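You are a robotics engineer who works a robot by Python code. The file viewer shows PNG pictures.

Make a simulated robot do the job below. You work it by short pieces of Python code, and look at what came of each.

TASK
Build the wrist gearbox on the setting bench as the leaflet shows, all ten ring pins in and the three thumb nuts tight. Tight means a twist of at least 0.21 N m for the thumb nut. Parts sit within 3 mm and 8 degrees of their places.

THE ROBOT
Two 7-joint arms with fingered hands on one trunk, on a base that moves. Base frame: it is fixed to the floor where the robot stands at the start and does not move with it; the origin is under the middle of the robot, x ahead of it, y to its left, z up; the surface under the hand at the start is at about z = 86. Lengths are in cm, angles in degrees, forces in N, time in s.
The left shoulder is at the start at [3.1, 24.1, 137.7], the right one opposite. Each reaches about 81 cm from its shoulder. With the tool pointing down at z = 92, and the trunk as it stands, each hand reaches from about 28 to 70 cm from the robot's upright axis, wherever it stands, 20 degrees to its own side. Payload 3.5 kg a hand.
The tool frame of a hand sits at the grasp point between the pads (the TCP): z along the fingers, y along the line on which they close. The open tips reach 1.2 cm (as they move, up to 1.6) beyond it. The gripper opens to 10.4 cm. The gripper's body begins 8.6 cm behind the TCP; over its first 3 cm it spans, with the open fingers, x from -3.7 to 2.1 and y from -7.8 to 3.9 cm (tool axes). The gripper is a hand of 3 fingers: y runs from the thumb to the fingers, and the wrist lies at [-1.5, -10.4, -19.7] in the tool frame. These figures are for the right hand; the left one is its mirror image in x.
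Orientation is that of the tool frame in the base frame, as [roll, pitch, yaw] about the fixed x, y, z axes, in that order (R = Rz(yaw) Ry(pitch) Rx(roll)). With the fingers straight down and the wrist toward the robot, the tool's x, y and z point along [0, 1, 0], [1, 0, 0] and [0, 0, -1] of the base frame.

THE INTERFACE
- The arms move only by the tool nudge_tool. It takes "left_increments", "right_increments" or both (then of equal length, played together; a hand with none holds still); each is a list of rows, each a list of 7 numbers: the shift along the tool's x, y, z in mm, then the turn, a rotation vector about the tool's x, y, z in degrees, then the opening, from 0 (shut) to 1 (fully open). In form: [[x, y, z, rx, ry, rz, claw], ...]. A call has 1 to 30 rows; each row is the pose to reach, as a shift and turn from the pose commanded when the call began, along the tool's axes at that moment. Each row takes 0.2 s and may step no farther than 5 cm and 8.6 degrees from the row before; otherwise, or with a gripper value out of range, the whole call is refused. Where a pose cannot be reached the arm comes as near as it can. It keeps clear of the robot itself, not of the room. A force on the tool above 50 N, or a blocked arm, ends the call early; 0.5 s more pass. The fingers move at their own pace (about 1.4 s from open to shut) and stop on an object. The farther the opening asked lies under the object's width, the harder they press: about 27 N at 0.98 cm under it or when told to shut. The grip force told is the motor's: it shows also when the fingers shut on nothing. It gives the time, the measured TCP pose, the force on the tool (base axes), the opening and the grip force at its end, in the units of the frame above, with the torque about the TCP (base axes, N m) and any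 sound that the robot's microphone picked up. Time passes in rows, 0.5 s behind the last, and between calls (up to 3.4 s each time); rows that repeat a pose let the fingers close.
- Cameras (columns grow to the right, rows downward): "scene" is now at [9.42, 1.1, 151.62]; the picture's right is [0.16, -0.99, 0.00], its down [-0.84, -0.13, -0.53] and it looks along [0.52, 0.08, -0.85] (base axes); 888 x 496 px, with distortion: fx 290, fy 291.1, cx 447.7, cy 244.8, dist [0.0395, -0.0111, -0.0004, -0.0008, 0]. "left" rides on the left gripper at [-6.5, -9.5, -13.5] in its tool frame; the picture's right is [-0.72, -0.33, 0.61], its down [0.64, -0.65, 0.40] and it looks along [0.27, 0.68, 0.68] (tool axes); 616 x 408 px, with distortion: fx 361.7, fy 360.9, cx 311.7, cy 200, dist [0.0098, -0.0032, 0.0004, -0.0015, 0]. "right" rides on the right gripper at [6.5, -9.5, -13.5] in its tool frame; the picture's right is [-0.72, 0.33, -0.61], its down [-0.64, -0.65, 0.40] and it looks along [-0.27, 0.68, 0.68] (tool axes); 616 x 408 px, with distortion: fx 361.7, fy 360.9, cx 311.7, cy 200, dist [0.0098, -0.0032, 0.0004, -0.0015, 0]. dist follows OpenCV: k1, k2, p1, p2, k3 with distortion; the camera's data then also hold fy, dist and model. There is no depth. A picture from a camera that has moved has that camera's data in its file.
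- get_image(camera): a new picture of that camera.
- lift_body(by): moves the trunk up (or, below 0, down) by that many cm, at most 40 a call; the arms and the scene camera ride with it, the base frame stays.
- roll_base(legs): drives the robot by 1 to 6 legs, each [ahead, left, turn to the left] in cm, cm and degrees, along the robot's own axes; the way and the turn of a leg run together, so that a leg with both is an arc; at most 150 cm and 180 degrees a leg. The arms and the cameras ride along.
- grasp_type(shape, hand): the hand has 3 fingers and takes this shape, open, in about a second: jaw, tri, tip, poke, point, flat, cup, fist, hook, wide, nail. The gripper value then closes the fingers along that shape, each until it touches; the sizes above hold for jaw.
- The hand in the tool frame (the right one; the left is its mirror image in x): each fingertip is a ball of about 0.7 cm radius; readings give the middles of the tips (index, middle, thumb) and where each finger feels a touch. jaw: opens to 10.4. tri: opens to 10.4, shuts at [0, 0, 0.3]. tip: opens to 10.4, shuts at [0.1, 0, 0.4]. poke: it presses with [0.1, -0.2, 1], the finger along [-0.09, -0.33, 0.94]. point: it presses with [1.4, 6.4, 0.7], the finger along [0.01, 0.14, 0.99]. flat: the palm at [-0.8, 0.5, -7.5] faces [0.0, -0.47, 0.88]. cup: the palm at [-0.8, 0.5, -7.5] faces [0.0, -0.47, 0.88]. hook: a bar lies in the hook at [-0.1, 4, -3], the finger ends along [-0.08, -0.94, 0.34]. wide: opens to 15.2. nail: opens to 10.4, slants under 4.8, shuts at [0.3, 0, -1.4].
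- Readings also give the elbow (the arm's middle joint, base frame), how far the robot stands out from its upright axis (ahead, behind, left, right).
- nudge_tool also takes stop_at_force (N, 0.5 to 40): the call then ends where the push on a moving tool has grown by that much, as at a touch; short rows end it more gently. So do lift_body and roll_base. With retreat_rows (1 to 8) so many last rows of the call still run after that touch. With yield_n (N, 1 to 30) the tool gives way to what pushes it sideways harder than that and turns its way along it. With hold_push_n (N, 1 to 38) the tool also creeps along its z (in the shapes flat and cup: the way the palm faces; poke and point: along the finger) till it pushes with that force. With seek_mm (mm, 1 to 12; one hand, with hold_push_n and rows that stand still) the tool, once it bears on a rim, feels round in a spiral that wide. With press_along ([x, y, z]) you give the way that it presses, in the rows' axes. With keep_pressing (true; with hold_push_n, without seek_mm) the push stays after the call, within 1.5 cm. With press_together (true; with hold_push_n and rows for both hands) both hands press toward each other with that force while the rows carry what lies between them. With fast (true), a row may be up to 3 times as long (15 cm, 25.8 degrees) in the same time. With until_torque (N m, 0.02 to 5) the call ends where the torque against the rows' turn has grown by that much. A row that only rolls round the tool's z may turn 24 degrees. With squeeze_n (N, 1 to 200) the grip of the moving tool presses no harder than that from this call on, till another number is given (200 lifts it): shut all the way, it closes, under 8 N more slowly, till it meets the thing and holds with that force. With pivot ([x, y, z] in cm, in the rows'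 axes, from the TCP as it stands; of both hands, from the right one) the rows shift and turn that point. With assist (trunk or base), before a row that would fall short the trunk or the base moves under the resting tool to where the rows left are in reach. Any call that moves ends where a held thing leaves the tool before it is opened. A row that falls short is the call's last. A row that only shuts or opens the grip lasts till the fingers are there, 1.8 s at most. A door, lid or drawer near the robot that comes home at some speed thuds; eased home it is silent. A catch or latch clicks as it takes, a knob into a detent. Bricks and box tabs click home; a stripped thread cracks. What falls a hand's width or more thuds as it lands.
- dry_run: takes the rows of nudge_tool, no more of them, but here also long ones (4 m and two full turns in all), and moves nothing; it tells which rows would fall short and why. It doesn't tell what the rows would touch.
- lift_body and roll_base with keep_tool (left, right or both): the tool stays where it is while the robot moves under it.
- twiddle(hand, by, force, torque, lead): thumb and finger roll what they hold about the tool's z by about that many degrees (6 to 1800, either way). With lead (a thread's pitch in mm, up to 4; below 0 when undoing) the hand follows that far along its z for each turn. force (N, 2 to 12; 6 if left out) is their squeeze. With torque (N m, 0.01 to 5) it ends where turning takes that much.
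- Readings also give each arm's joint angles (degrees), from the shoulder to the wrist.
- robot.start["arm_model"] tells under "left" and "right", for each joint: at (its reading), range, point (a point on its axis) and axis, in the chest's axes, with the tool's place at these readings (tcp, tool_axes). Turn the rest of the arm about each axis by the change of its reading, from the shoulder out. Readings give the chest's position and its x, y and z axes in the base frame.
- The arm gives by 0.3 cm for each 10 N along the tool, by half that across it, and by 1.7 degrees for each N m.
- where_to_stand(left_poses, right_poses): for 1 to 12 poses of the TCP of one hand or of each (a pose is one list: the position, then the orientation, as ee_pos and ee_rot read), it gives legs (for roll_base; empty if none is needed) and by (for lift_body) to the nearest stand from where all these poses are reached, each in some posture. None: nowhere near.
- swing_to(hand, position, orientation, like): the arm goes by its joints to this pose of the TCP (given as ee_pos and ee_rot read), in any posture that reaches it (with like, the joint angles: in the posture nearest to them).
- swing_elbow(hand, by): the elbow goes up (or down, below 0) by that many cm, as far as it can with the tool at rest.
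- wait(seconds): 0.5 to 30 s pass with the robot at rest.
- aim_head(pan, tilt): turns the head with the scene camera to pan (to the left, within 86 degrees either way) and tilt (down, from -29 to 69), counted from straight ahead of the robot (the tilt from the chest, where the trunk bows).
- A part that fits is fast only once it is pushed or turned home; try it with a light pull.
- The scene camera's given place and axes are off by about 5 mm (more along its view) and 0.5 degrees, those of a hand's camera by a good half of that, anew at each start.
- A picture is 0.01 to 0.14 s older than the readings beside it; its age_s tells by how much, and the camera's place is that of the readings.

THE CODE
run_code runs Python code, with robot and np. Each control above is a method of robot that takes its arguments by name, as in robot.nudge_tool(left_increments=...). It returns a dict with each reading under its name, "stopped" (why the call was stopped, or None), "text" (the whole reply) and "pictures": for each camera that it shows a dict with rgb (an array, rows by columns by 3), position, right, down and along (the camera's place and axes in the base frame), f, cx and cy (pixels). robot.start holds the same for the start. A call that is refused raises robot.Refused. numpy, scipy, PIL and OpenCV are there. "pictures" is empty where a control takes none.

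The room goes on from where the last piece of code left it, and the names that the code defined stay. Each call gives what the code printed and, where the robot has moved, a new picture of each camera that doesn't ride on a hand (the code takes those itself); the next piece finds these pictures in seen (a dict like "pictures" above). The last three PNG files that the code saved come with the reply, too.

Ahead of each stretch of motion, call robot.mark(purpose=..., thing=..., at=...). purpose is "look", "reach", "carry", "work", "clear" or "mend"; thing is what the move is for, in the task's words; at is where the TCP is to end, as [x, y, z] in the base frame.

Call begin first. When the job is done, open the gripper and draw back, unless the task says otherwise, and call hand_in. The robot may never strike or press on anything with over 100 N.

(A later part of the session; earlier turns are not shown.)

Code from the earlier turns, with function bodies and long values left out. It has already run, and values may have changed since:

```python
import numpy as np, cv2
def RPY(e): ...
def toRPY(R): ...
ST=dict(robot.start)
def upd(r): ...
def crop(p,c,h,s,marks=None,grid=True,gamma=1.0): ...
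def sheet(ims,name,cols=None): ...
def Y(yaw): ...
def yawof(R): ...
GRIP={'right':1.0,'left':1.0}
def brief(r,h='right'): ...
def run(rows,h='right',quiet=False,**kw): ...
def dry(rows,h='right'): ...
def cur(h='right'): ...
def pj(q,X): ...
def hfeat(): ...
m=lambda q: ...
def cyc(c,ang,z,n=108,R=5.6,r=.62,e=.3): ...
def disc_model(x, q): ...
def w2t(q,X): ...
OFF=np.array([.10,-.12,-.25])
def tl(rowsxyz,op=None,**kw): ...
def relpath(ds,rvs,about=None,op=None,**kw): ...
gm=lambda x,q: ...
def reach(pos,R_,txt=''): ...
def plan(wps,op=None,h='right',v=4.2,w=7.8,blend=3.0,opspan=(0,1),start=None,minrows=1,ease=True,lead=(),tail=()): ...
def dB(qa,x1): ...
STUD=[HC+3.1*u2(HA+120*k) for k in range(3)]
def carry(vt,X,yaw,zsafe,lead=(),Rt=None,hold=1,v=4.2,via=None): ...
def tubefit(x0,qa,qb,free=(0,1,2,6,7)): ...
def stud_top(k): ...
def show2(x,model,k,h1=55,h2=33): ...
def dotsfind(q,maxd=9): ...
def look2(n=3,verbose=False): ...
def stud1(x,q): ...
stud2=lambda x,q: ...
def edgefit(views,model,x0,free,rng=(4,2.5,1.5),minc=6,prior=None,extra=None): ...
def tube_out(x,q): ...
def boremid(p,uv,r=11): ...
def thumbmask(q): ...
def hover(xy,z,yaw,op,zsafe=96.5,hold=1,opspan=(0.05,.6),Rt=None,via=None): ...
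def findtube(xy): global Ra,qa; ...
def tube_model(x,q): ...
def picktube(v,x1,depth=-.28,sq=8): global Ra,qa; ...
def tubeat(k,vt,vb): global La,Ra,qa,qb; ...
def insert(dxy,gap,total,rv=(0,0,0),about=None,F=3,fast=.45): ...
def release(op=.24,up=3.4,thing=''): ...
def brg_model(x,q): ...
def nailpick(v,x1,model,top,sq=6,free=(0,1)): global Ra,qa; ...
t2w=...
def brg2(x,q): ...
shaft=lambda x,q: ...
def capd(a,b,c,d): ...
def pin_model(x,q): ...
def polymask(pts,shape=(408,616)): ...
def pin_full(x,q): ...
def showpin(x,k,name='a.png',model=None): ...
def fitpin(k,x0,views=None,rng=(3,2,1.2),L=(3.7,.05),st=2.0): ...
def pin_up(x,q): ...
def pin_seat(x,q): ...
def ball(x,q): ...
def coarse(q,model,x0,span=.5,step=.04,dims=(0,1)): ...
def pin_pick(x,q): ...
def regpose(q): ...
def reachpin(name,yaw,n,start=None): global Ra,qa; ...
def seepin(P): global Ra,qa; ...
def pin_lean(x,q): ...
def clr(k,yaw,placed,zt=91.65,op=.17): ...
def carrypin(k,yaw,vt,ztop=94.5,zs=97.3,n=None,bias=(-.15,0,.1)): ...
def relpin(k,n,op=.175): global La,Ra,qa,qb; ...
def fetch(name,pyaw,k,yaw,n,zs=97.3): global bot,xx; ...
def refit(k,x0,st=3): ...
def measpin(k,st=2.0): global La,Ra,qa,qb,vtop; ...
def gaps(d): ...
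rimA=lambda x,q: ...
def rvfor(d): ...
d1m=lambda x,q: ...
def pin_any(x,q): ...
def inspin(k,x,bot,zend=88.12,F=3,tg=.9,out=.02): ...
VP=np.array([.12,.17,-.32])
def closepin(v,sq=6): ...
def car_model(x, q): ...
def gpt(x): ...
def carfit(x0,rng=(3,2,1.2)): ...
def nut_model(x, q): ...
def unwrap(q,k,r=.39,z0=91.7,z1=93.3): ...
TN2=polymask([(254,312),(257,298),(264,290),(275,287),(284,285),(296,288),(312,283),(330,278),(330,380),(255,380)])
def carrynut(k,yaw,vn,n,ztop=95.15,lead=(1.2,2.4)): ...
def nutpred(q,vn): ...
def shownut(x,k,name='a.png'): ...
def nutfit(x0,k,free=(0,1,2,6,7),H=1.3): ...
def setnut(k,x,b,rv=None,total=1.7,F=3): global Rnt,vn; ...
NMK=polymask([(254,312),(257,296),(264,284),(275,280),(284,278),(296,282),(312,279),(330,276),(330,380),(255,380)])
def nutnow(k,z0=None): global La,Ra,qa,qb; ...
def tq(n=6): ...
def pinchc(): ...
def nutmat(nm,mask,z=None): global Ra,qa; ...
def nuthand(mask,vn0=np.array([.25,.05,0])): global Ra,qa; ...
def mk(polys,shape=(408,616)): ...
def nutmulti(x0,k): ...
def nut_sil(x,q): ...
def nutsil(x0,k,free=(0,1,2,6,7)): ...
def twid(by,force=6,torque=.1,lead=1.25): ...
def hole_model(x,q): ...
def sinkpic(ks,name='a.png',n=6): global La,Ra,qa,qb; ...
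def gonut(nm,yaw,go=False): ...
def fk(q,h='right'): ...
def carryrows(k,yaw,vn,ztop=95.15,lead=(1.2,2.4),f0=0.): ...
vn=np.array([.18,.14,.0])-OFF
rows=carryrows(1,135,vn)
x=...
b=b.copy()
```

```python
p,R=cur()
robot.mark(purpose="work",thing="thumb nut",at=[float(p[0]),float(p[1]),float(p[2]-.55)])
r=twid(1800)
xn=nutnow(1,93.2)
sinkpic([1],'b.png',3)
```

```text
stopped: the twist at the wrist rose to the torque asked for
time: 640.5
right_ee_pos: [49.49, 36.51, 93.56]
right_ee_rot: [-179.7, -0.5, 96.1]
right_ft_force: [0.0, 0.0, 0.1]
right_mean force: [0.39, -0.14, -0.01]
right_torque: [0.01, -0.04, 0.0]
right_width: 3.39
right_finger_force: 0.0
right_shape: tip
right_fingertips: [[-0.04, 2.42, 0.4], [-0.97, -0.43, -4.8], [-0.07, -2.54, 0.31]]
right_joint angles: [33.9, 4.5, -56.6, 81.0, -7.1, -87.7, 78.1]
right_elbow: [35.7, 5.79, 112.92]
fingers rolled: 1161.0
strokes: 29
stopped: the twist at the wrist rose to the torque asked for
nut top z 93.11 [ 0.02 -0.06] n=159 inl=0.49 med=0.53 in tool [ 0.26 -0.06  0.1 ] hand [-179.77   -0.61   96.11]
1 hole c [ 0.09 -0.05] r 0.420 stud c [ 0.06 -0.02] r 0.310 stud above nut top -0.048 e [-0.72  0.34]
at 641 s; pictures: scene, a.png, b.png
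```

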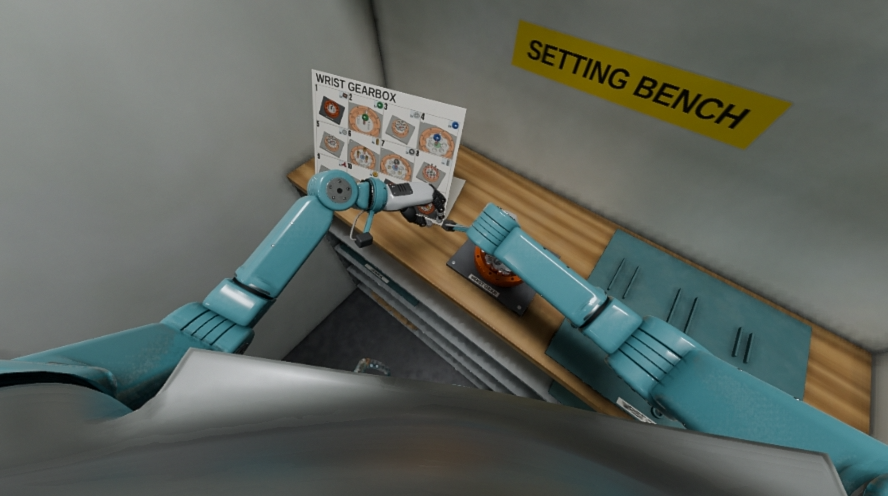

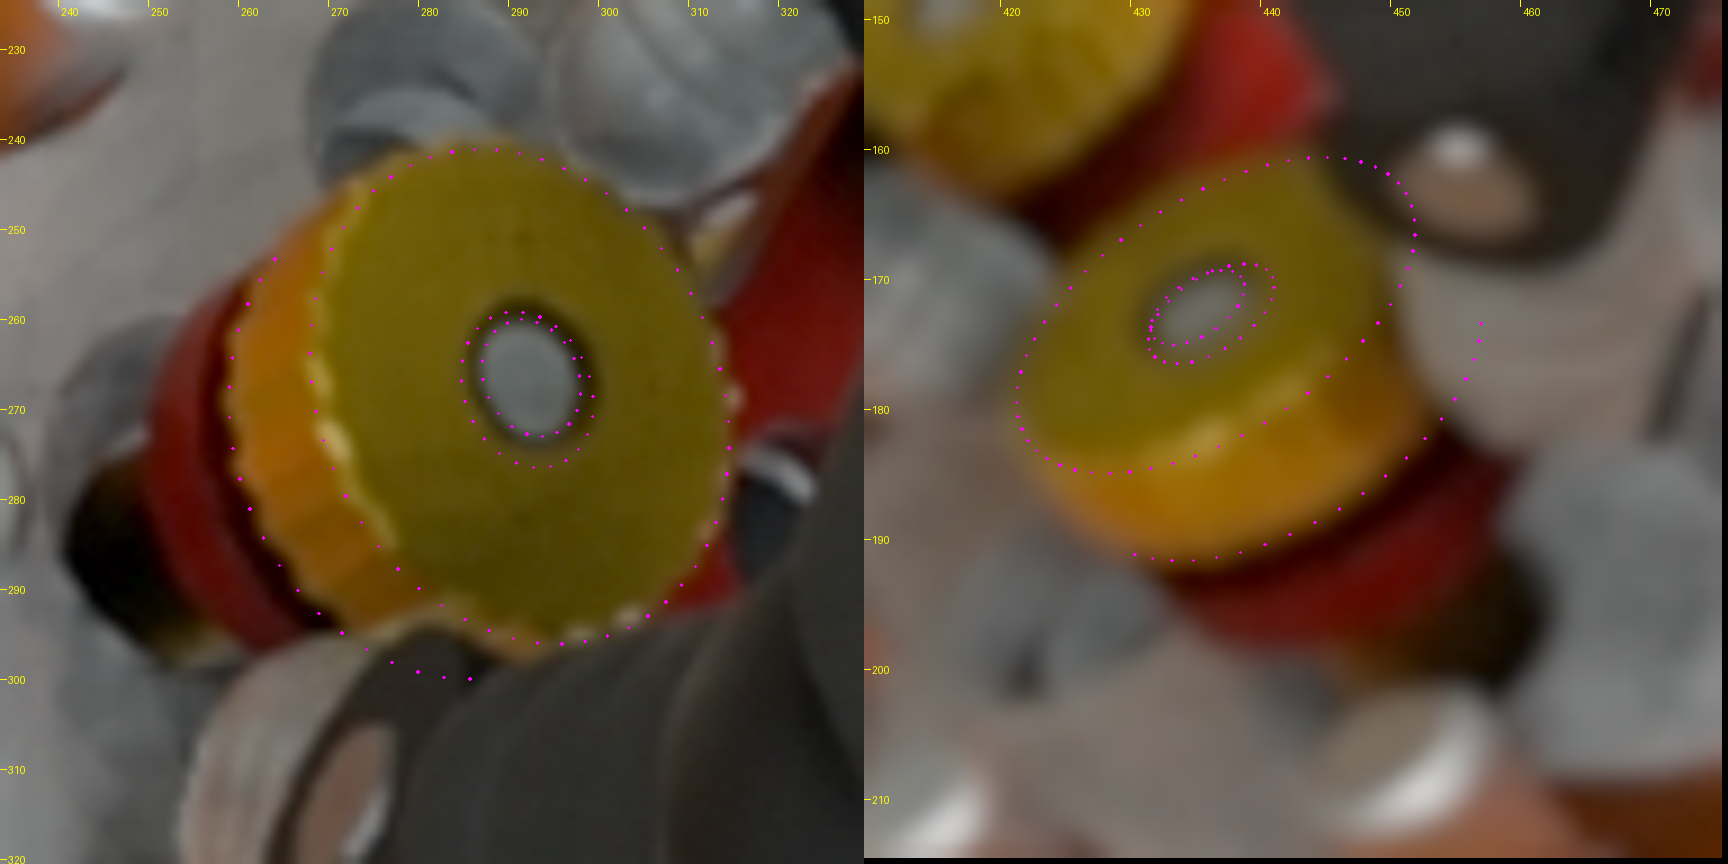

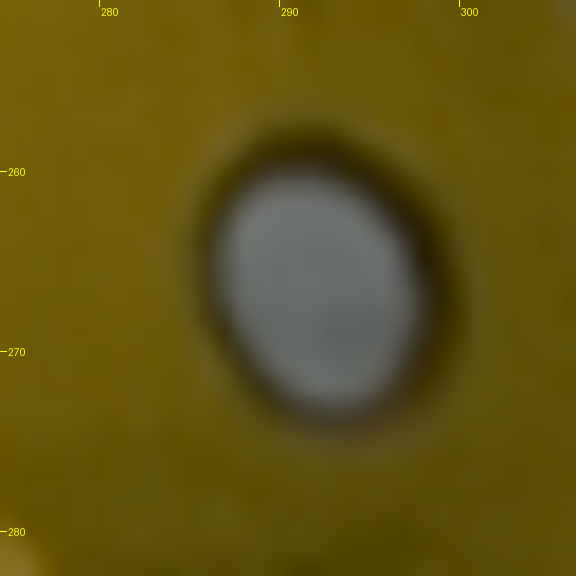

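```python
p,R=cur()
robot.mark(purpose="reach",thing="thumb nut",at=[float(STUD[1][0]),float(STUD[1][1]),93.55])
r=relpath([[0,0,.6],[0,0,1.5],[0,0,2.1],[0,0,2.3]],[[0,0,0],[0,0,3],[0,0,10],[0,0,17]],op=.36)
r=upd(robot.grasp_type(shape='tri',hand='right'));GRIP['right']=1.0;brief(r,'right')
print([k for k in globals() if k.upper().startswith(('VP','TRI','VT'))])
```

```text
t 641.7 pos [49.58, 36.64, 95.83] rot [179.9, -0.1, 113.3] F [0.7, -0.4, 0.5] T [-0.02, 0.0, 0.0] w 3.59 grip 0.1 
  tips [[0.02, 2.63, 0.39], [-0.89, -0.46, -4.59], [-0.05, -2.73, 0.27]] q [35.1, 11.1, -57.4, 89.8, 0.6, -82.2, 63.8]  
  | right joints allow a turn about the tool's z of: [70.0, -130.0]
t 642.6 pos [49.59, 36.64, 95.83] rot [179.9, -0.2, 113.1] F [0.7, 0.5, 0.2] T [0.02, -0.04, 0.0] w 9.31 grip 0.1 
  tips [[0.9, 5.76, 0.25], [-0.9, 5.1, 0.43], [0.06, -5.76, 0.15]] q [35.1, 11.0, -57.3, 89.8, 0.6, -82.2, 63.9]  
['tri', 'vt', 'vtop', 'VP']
at 643 s; pictures: scene
```

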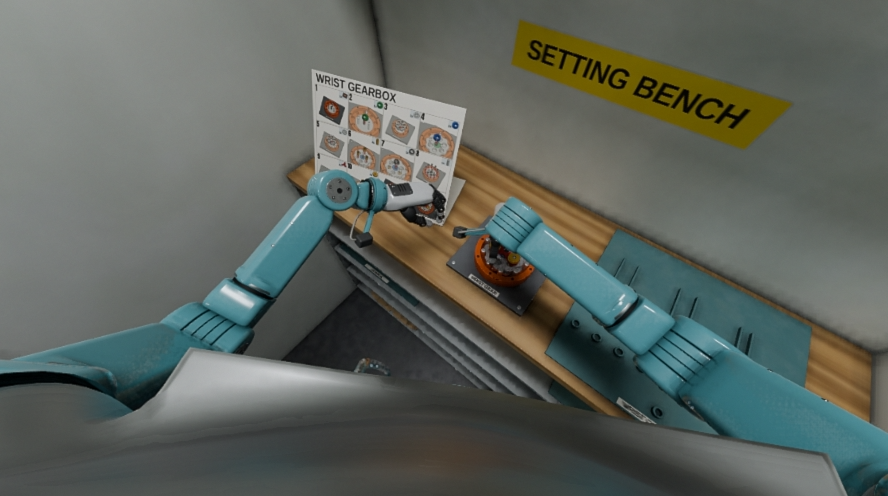

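```python
print(VP)
VT=np.array([.2,-.1,.0])
def overnut(k,yaw,h=1.55,op=.38,via=(),lead=(),**kw):
    Rt=Y(yaw);tg=np.array([*STUD[k],93.12])-Rt@(VT-OFF)+[0,0,h]
    rows=plan(list(via)+[(tg,Rt)],op=op,lead=lead,tail=(1.5,.6),blend=1.0,v=2.2,w=7.0,**kw);rows+=[rows[-1]]*1
    if 'would fall short' in dry(rows): return None
    return run(rows)
r=overnut(1,155,minrows=7,opspan=(0,.5))
Ra,qa,La,qb=look2(3)
print(w2t(qa,np.array([*STUD[1],93.12]))+OFF,toRPY(regpose(qa)[1]))
def tipsview(k,name='a.png'):
    tp=np.array(ST['right_fingertips'])+[.19,0,0]-OFF
    P=np.array([t2w(qa,t) for t in tp])
    sheet([crop(Ra,pj(qa,np.array([*STUD[k],93.6]))[0],72,6,pj(qa,P),gamma=.7),crop(La,pj(qb,np.array([*STUD[k],93.6]))[0],54,8,pj(qb,P),gamma=.7)],name)
tipsview(1)
```

```text
[ 0.12  0.17 -0.32]
9 rows; every row is in reach
right fingertips at the last pose, as now bent (base frame): [[51.2, 42.3, 94.5], [52.8, 41.7, 94.4], [46.9, 31.4, 94.7]]
t 646.9 pos [49.66, 36.69, 94.89] rot [-179.8, -0.1, 155.0] F [-0.2, 0.9, 0.3] T [0.02, 0.0, 0.02] w 3.9 grip 0.1 
  tips [[0.88, 2.78, 0.36], [-0.94, 2.63, 0.36], [0.01, -2.69, 0.32]] q [42.0, 22.9, -63.7, 88.5, 30.8, -55.8, 24.8]  
  | right joints allow a turn about the tool's z of: [110.0, -80.0]
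[ 0.3  -0.08  1.42] [-179.87   -0.02  155.05]
at 647 s; pictures: scene, a.png
```

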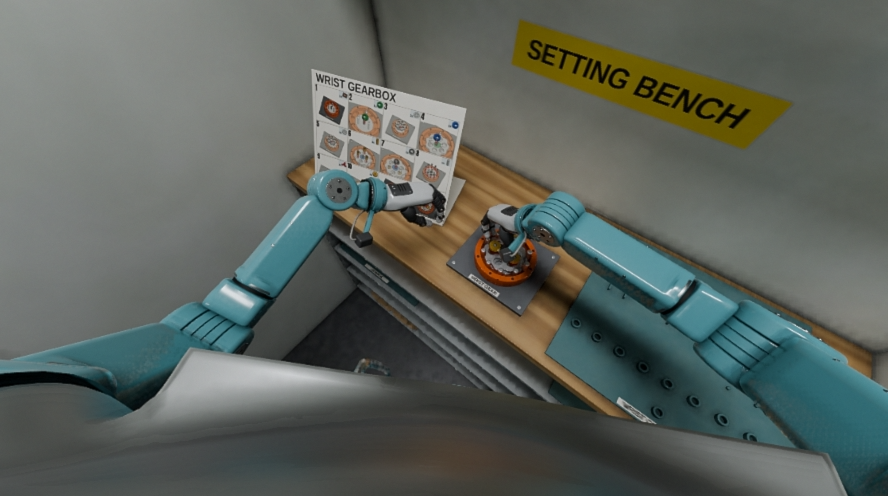

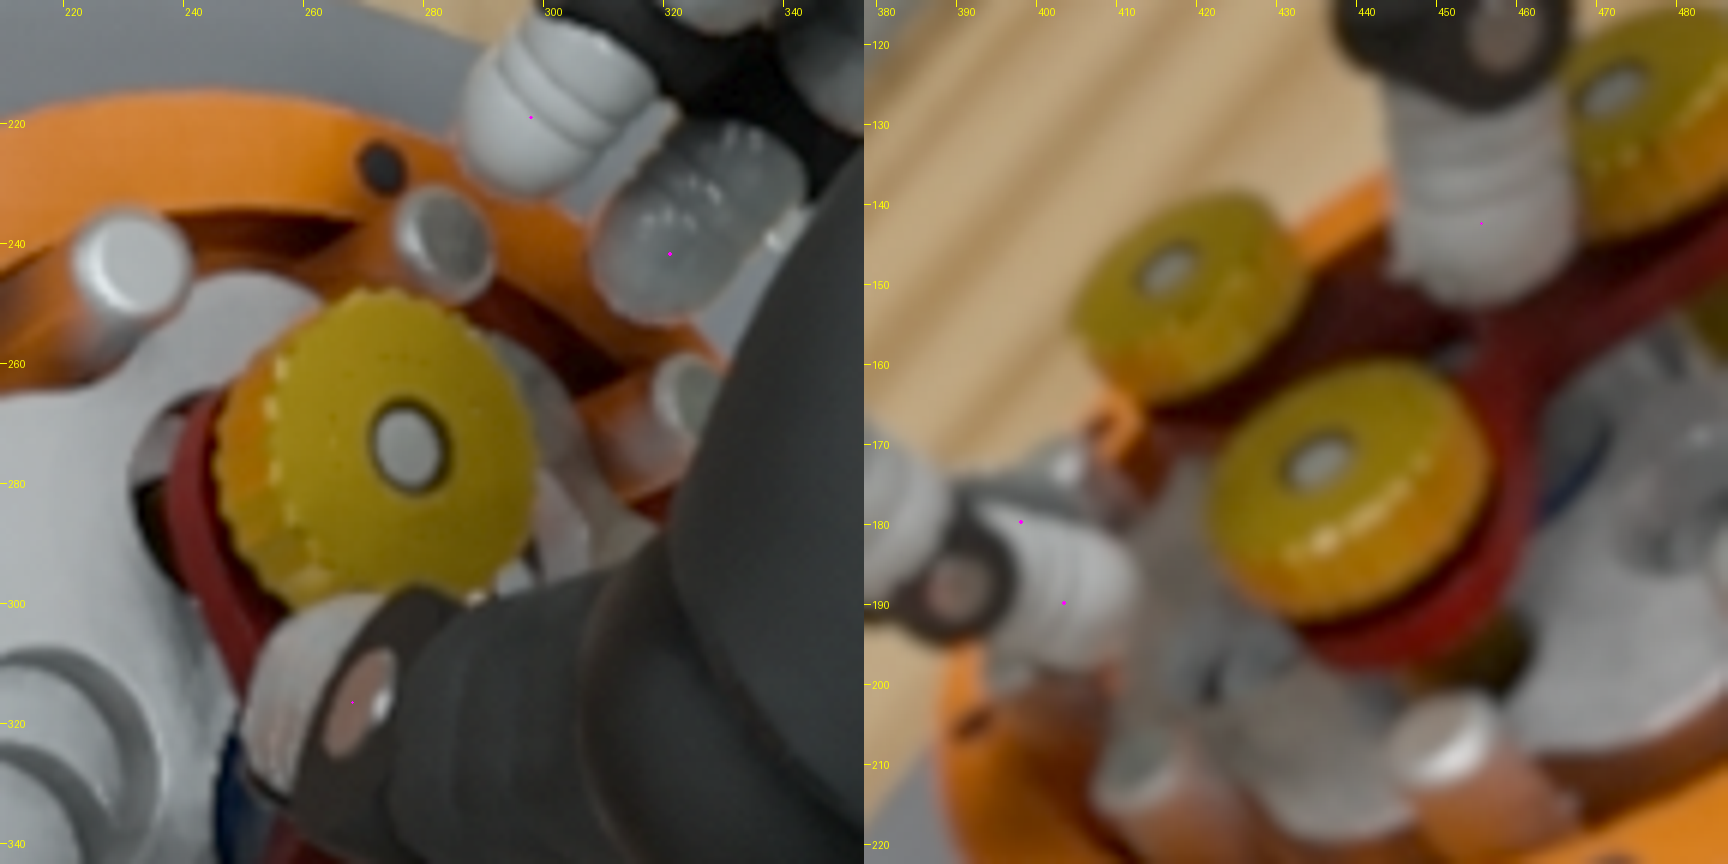

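```python
VT=np.array([.17,.07,-.03])
def seatgrip(k,sq=22):
    v=w2t(qa,np.array([*STUD[k],93.12]))+OFF;d=v-VT;print('shift',d)
    r=tl([[d[0]*.8,d[1]*.8,d[2]*.3],[d[0],d[1],d[2]*.65],[d[0],d[1],d[2]*.9],[d[0],d[1],d[2]]],stop_at_force=3)
    if r['stopped']: return None
    p,R=cur();robot.mark(purpose="work",thing="thumb nut",at=[float(x) for x in p])
    return run([[0,0,0,0,0,0,0],[0,0,0,0,0,0,0]],squeeze_n=sq)
r=seatgrip(1)
Ra,qa,La,qb=look2(3)
print(w2t(qa,np.array([*STUD[1],93.12]))+OFF,toRPY(regpose(qa)[1]));tipsview(1)
```

```text
shift [ 0.13 -0.15  1.45]
t 648.2 pos [49.33, 36.64, 93.48] rot [-179.8, -0.1, 154.9] F [-0.3, 0.1, 0.3] T [0.0, -0.01, -0.01] w 3.93 grip 0.1 
  tips [[0.88, 2.78, 0.36], [-0.94, 2.63, 0.36], [0.01, -2.69, 0.32]] q [40.9, 22.2, -64.0, 86.6, 29.7, -53.8, 24.6]  
  | right joints allow a turn about the tool's z of: [100.0, -80.0]
t 649.7 pos [49.31, 36.59, 93.44] rot [-179.8, -0.1, 154.9] F [-0.9, -0.3, -0.9] T [0.03, 0.01, 0.01] w 2.09 grip 15.5 
  tips [[0.84, 1.63, 0.42], [-0.91, 1.66, 0.41], [0.12, -1.82, 0.3]] q [40.8, 22.3, -64.0, 86.6, 29.7, -53.8, 24.6]  
  | right_mean force: [-0.14, 0.21, 0.0]
  | right_touch: [[0.69, 1.08, 0.45], [-0.82, 1.2, 0.33], [-0.12, -1.31, 0.24]]
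  | right joints allow a turn about the tool's z of: [100.0, -80.0]
[ 0.08  0.06 -0.04] [-179.83   -0.09  154.95]
at 650 s; pictures: scene, a.png
```

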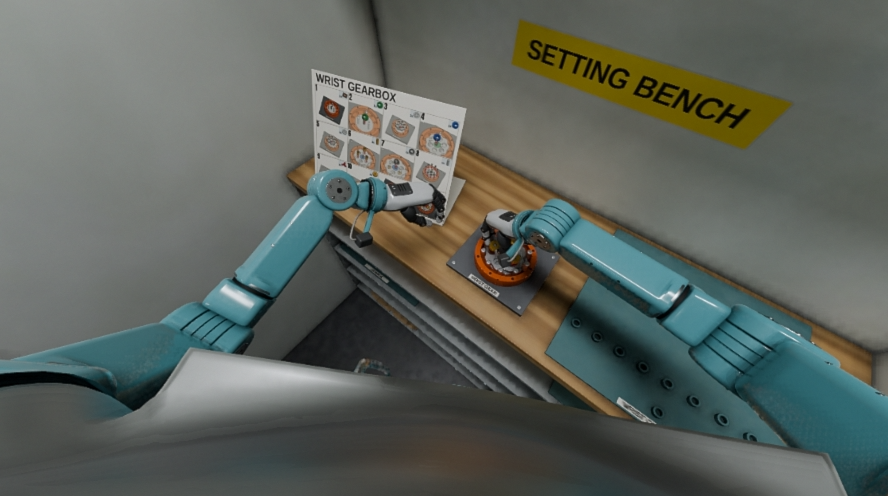

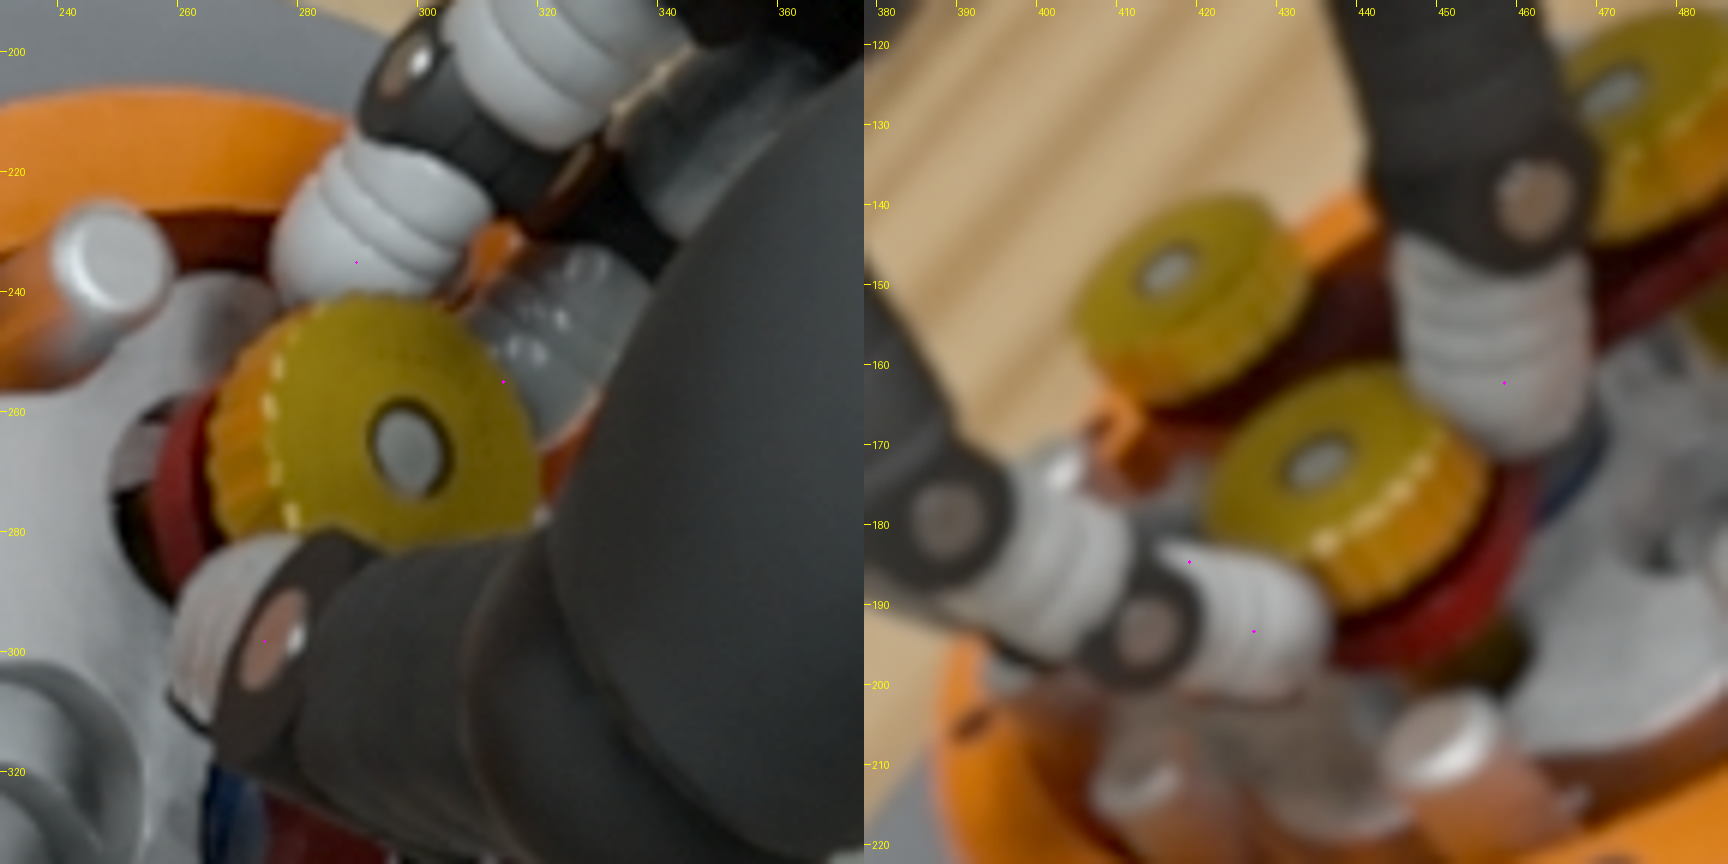

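```python
def tighten(deg,step=2.0,T=.27,pv=(-.07,.03,.35),**kw):
    n=int(round(deg/step));rows=[[0,0,0,0,0,float(step*(i+1)),0] for i in range(n)]
    r=run(rows,until_torque=T,pivot=list(pv),**kw);print('stopped:',r['stopped']);
    for k_ in r:
        if 'sound' in k_ or 'heard' in k_ or 'micro' in k_: print(k_,r[k_])
    return r
R0img=Ra['rgb'].copy();q0img=qa;L0img=La['rgb'].copy()
r=tighten(20)
print(r['text'][-700:])
Ra,qa,La,qb=look2(3)
print(w2t(qa,np.array([*STUD[1],93.12]))+OFF,toRPY(regpose(qa)[1]));tipsview(1)
```

```text
t 652.1 pos [49.23, 36.68, 93.43] rot [-179.9, -0.1, 135.6] F [-1.6, 1.3, 0.1] T [0.02, -0.01, 0.2] w 1.84 grip 22.6 
  tips [[0.85, 1.49, 0.27], [-0.91, 1.66, 0.41], [-0.22, -1.75, 0.24]] q [36.4, 17.7, -60.8, 88.7, 12.6, -64.9, 46.0]  
  | right_touch: [[0.62, 1.19, 0.24], [-0.69, 1.32, 0.42], [-0.34, -1.28, 0.23]]
  | right joints allow a turn about the tool's z of: [80.0, -100.0]
stopped: None
 0.1]
right_torque: [0.02, -0.01, 0.2]
right_width: 1.84
right_finger_force: 22.6
right_shape: tri
right_fingertips: [[0.85, 1.49, 0.27], [-0.91, 1.66, 0.41], [-0.22, -1.75, 0.24]]
right_touch: [[0.62, 1.19, 0.24], [-0.69, 1.32, 0.42], [-0.34, -1.28, 0.23]]
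right_joint angles: [36.4, 17.7, -60.8, 88.7, 12.6, -64.9, 46.0]
right_elbow: [39.39, 0.39, 114.11]
right joints allow a turn about the tool's z of: [80.0, -100.0]
trunk travel left (down, up): [-47.3, 28.2]
robot x, y, heading: [5.81, 16.24, 30.5]
stands out: [53.7, 24.0, 41.9, 38.1]
chest position: [6.72, 16.82, 137.86]
chest axes: [[0.86, 0.5093, -0.0311], [-0.5096, 0.8604, -0.0002], [0.0266, 0.016, 0.9995]]
head pan, tilt: [9.0, 58.1]
[ 0.    0.09 -0.07] [-179.96   -0.07  135.64]
at 652 s; pictures: scene, a.png
```

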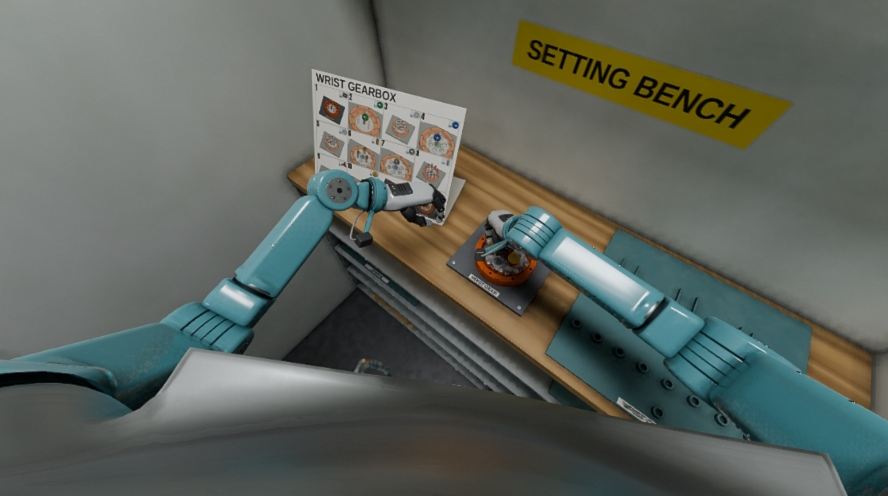

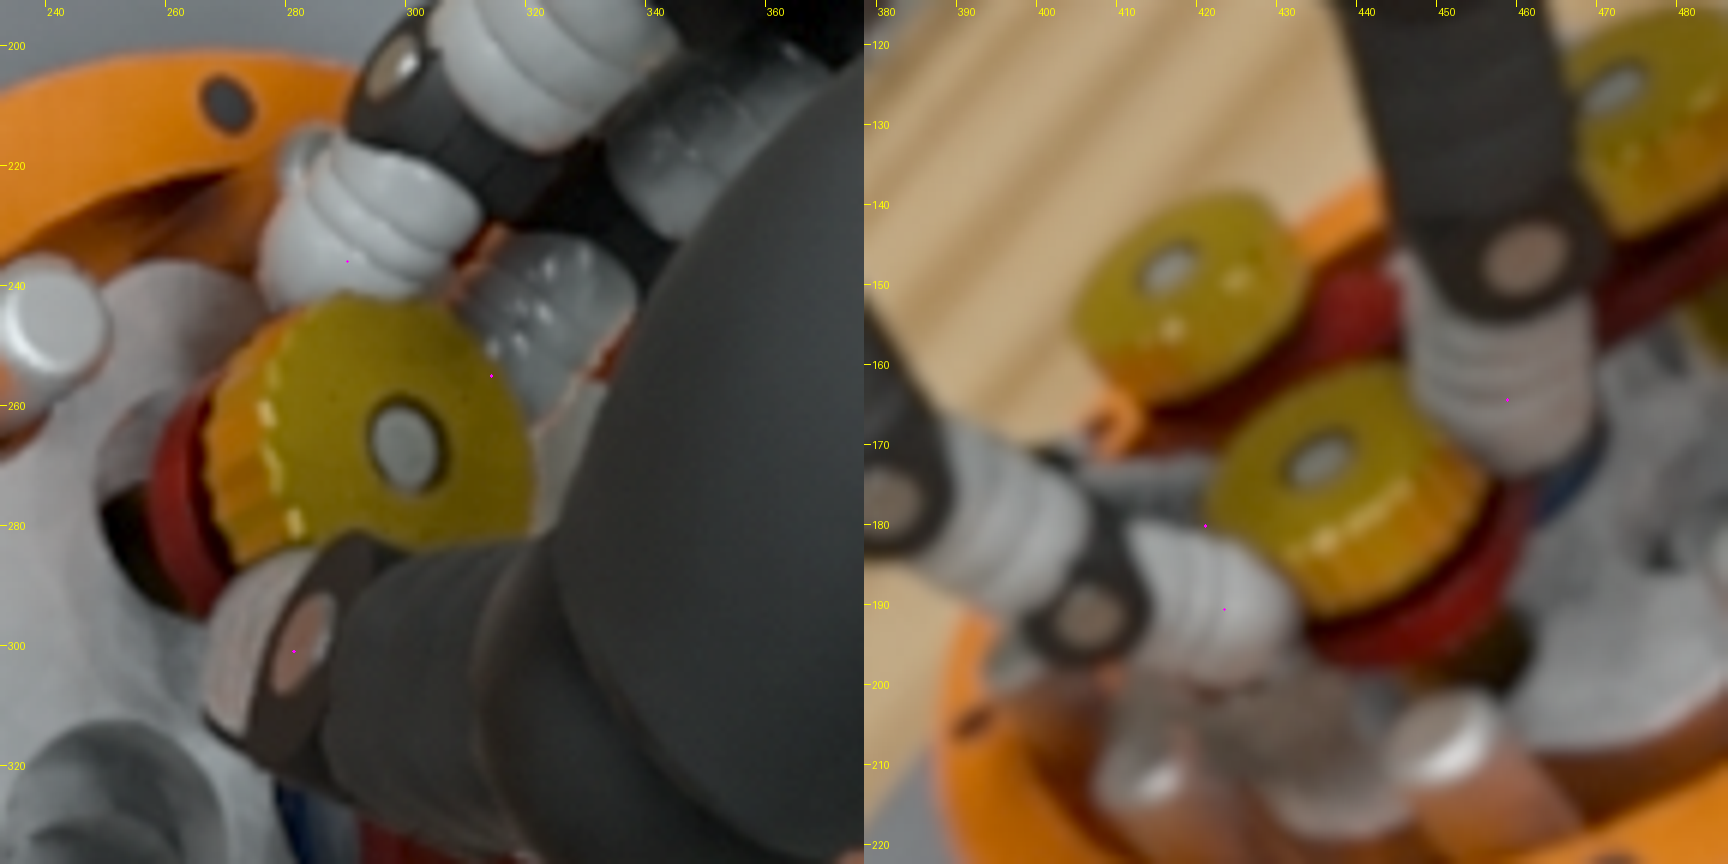

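```python
r=tighten(20,T=.09,pv=(-.15,.05,.35))
Ra,qa,La,qb=look2(3)
print(w2t(qa,np.array([*STUD[1],93.12]))+OFF,toRPY(regpose(qa)[1]));tipsview(1)
```

```text
t 653.7 pos [49.23, 36.69, 93.42] rot [-179.9, -0.7, 128.7] F [-0.5, 0.8, 0.6] T [0.04, -0.04, 0.29] w 1.86 grip 22.0 
  tips [[0.85, 1.49, 0.27], [-0.91, 1.66, 0.41], [-0.1, -1.69, 0.23]] q [34.9, 15.6, -59.3, 88.5, 8.1, -68.7, 51.8] STOP stopped in row 5 (right hand): the torque grew by the amount asked; the commanded pose is now the measured one
  | right_touch: [[0.52, 1.22, 0.35], [-0.69, 1.28, 0.38], [0.07, -1.32, 0.24]]
  | right joints allow a turn about the tool's z of: [70.0, -110.0]
  | stopped in row 5 (right hand): the torque grew by the amount asked; the commanded pose is now the measured one
stopped: stopped in row 5 (right hand): the torque grew by the amount asked; the commanded pose is now the measured one
[ 0.01  0.1  -0.09] [-179.88   -0.69  128.84]
at 654 s; pictures: scene, a.png
```

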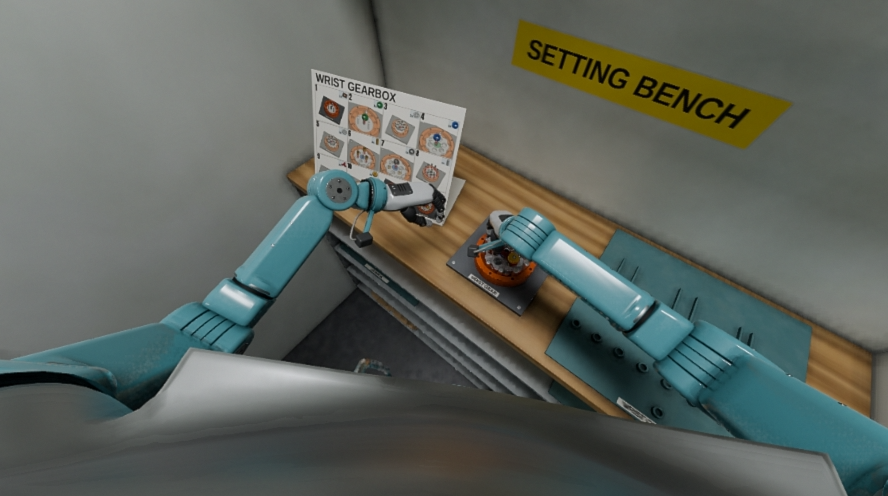

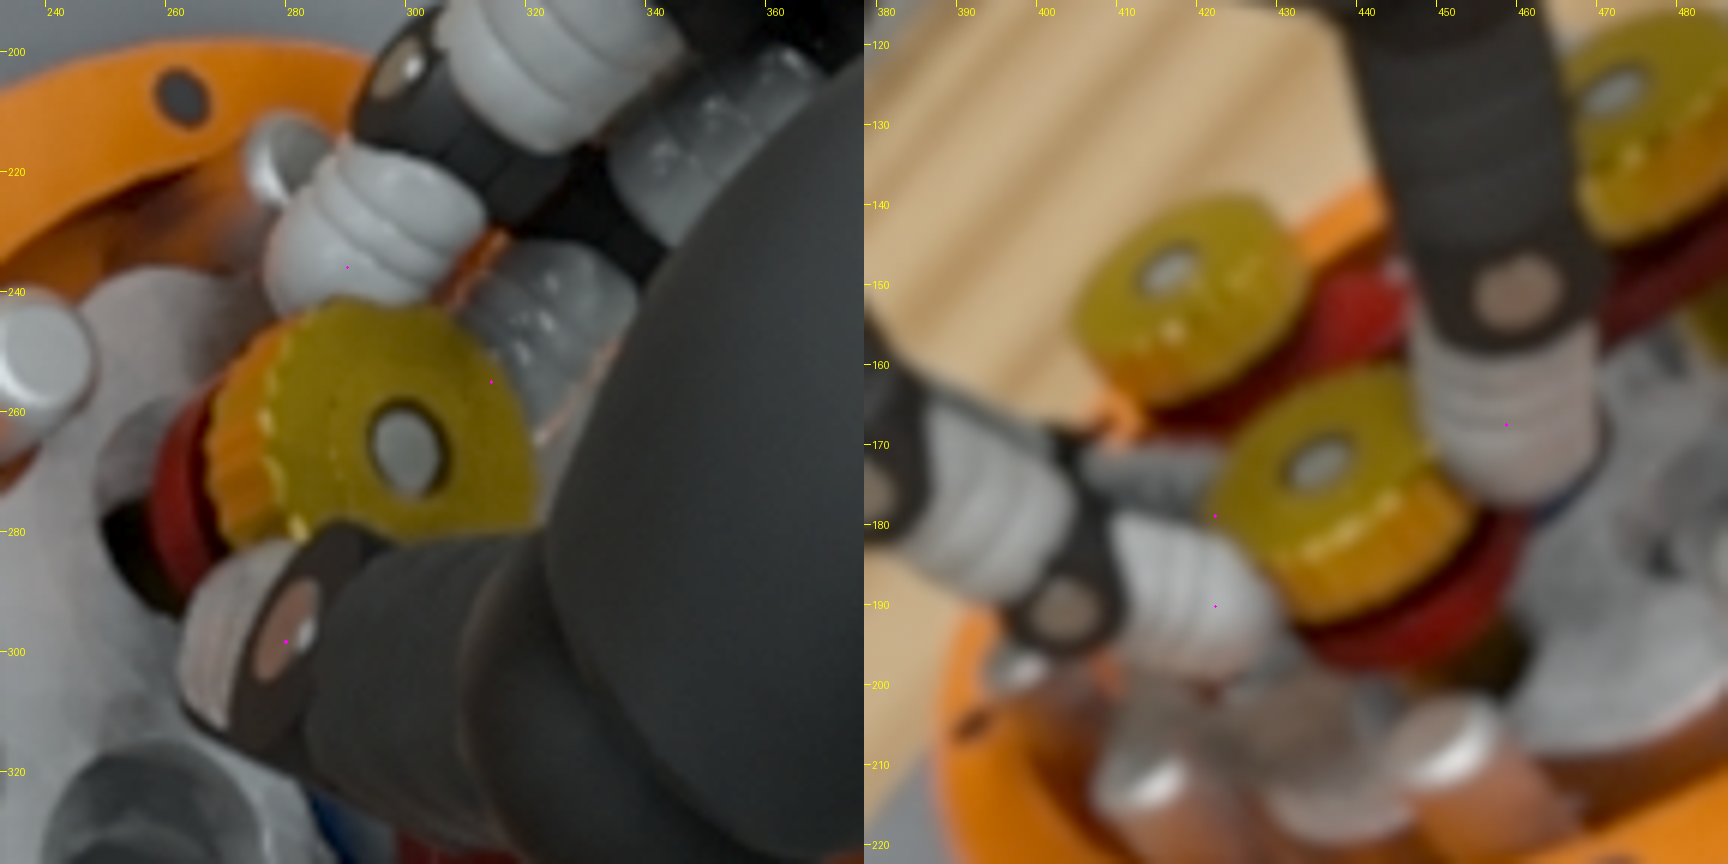

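```python
def nextnut(k,yaw,op=.35):
    p,R=cur();Rt=Y(yaw);tg=np.array([*STUD[k],93.12])-Rt@(VT-OFF)+[0,0,1.55];dy=((yaw-yawof(R)+180)%360-180)
    robot.mark(purpose="reach",thing="thumb nut",at=[float(tg[0]),float(tg[1]),float(tg[2]-1.55)])
    wp=[((p[0],p[1],p[2]+2.3),R),((*(p[:2]*.3+tg[:2]*.7),p[2]+2.5),RPY([0,0,dy*.8])@R),(tg,Rt)]
    rows=plan(wp,op=op,lead=(.5,.9),tail=(1.2,.5),blend=.7,v=2.2,w=7.5,opspan=(0,.01))
    rows=[[0.,0.,0.,0.,0.,0.,op]]+rows+[rows[-1]]
    if 'would fall short' in dry(rows): return None
    r=run(rows)
    global Ra,qa,La,qb
    Ra,qa,La,qb=look2(3);print(w2t(qa,np.array([*STUD[k],93.12]))+OFF,toRPY(regpose(qa)[1]));tipsview(k);return r
r=nextnut(0,172)
```

```text
12 rows; every row is in reach
right fingertips at the last pose, as now bent (base frame): [[53.5, 35.6, 94.6], [55.3, 35.5, 94.5], [54.0, 32.3, 94.7]]
t 657.3 pos [54.32, 34.18, 94.92] rot [-179.9, 0.1, 171.4] F [0.1, 0.3, -0.1] T [-0.03, 0.02, -0.01] w 3.87 grip 0.1 
  tips [[0.76, 2.47, 0.33], [-0.87, 2.51, 0.43], [0.0, -2.6, 0.34]] q [47.2, 27.8, -63.4, 79.0, 57.4, -48.0, -9.4]  
  | right joints allow a turn about the tool's z of: [140.0, -60.0]
[0.27 0.   1.52] [179.99   0.17 171.38]
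at 657 s; pictures: scene, a.png
```

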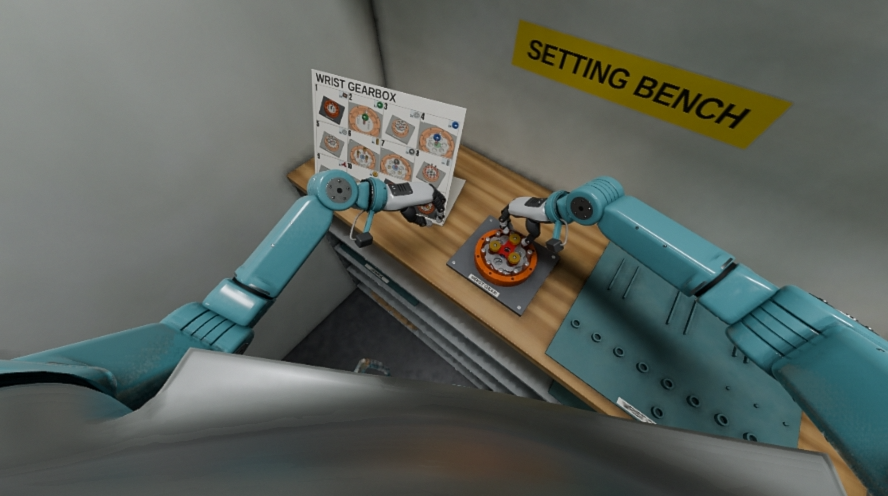

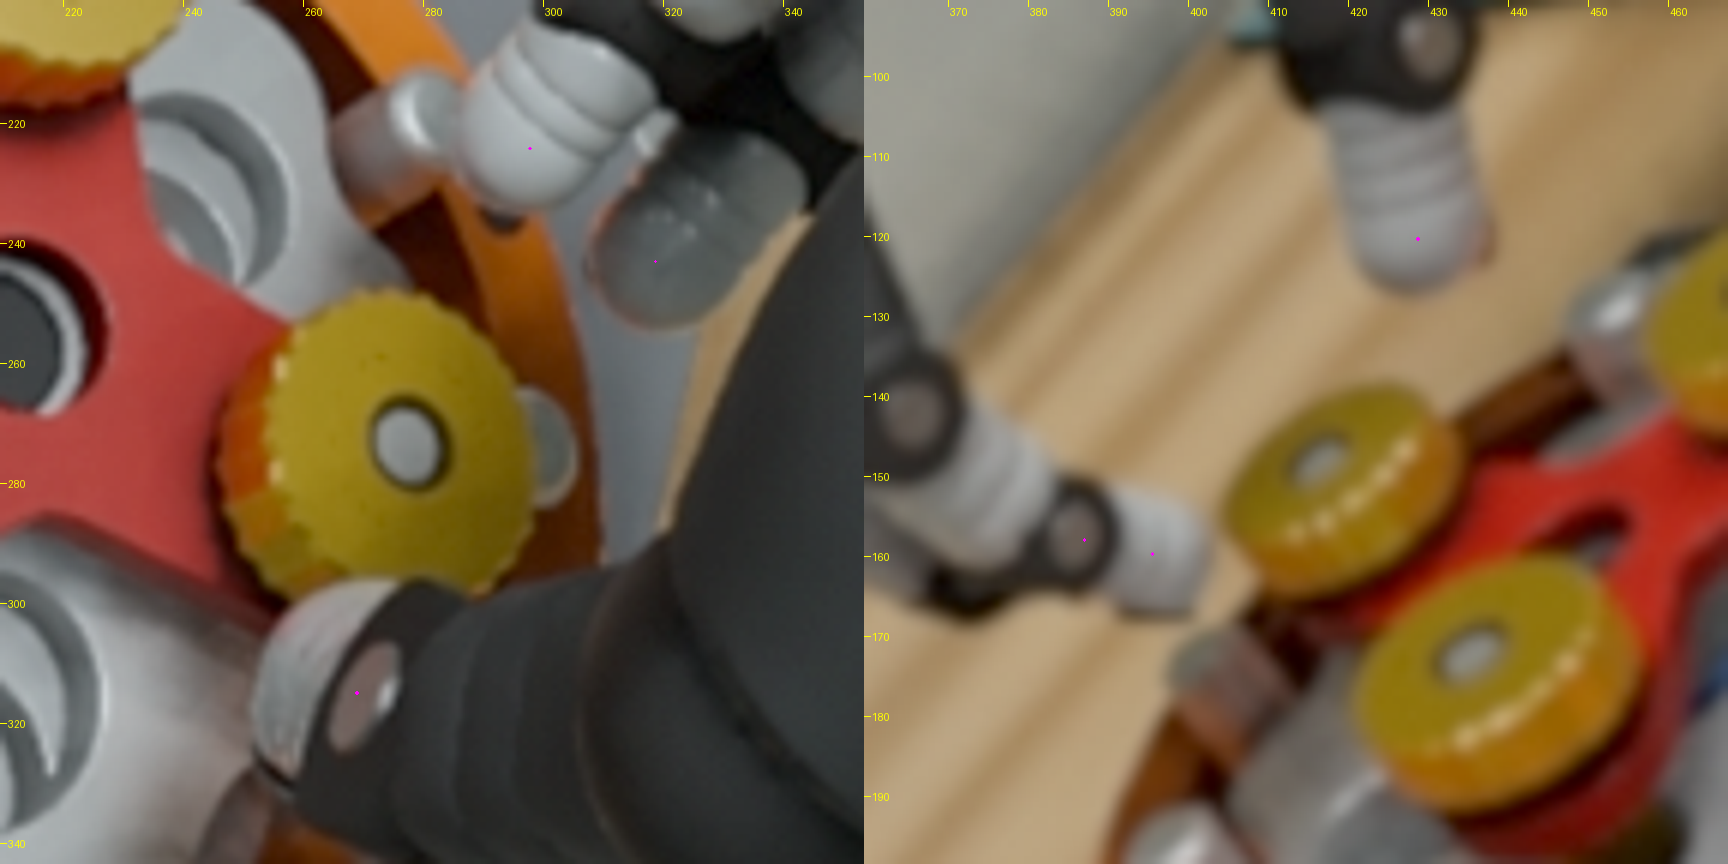

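```python
VT=np.array([.15,.07,-.03])
r=seatgrip(0)
if r is not None and all(t is not None for t in r.get('right_touch',[None])) and np.linalg.norm(r['right_mean force'])<4:
    r=tighten(34,T=.29,pv=(-.1,.04,.35))
Ra,qa,La,qb=look2(3)
print(w2t(qa,np.array([*STUD[0],93.12]))+OFF,toRPY(regpose(qa)[1]));tipsview(0)
```

```text
shift [ 0.12 -0.07  1.55]
t 658.4 pos [54.01, 33.87, 93.34] rot [-179.8, 0.2, 171.3] F [0.3, 0.3, -0.9] T [0.03, -0.01, -0.02] w 3.87 grip 0.1 
  tips [[0.76, 2.47, 0.33], [-0.87, 2.51, 0.43], [0.0, -2.6, 0.34]] q [46.0, 27.1, -63.7, 77.0, 57.2, -46.1, -10.6]  
  | right joints allow a turn about the tool's z of: [140.0, -50.0]
t 660.1 pos [53.97, 33.89, 93.31] rot [-179.9, 0.2, 171.3] F [-0.7, 0.4, 1.1] T [0.03, 0.0, -0.02] w 2.06 grip 21.8 
  tips [[0.85, 1.71, 0.4], [-0.86, 1.81, 0.36], [0.09, -1.73, 0.25]] q [45.9, 27.0, -63.7, 77.0, 57.1, -46.1, -10.6]  
  | right_mean force: [-0.08, 0.32, 0.07]
  | right_touch: [[0.83, 1.28, 0.49], [-0.74, 1.32, 0.28], [-0.01, -1.2, 0.2]]
  | right joints allow a turn about the tool's z of: [140.0, -50.0]
t 665.6 pos [53.88, 34.13, 93.3] rot [-179.9, 0.4, 138.0] F [-4.0, 0.6, 0.1] T [0.01, 0.04, 0.21] w 1.9 grip 22.1 
  tips [[0.94, 1.56, 0.38], [-1.08, 1.6, 0.25], [0.03, -1.75, 0.35]] q [37.5, 22.3, -57.3, 85.8, 19.8, -59.2, 36.9]  
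  | right_touch: [[0.6, 1.28, 0.3], [-0.72, 1.38, 0.29], [0.12, -1.25, 0.31]]
  | right joints allow a turn about the tool's z of: [100.0, -90.0]
stopped: None
[-0.02  0.14 -0.09] [-179.85    0.17  138.06]
at 666 s; pictures: scene, a.png
```

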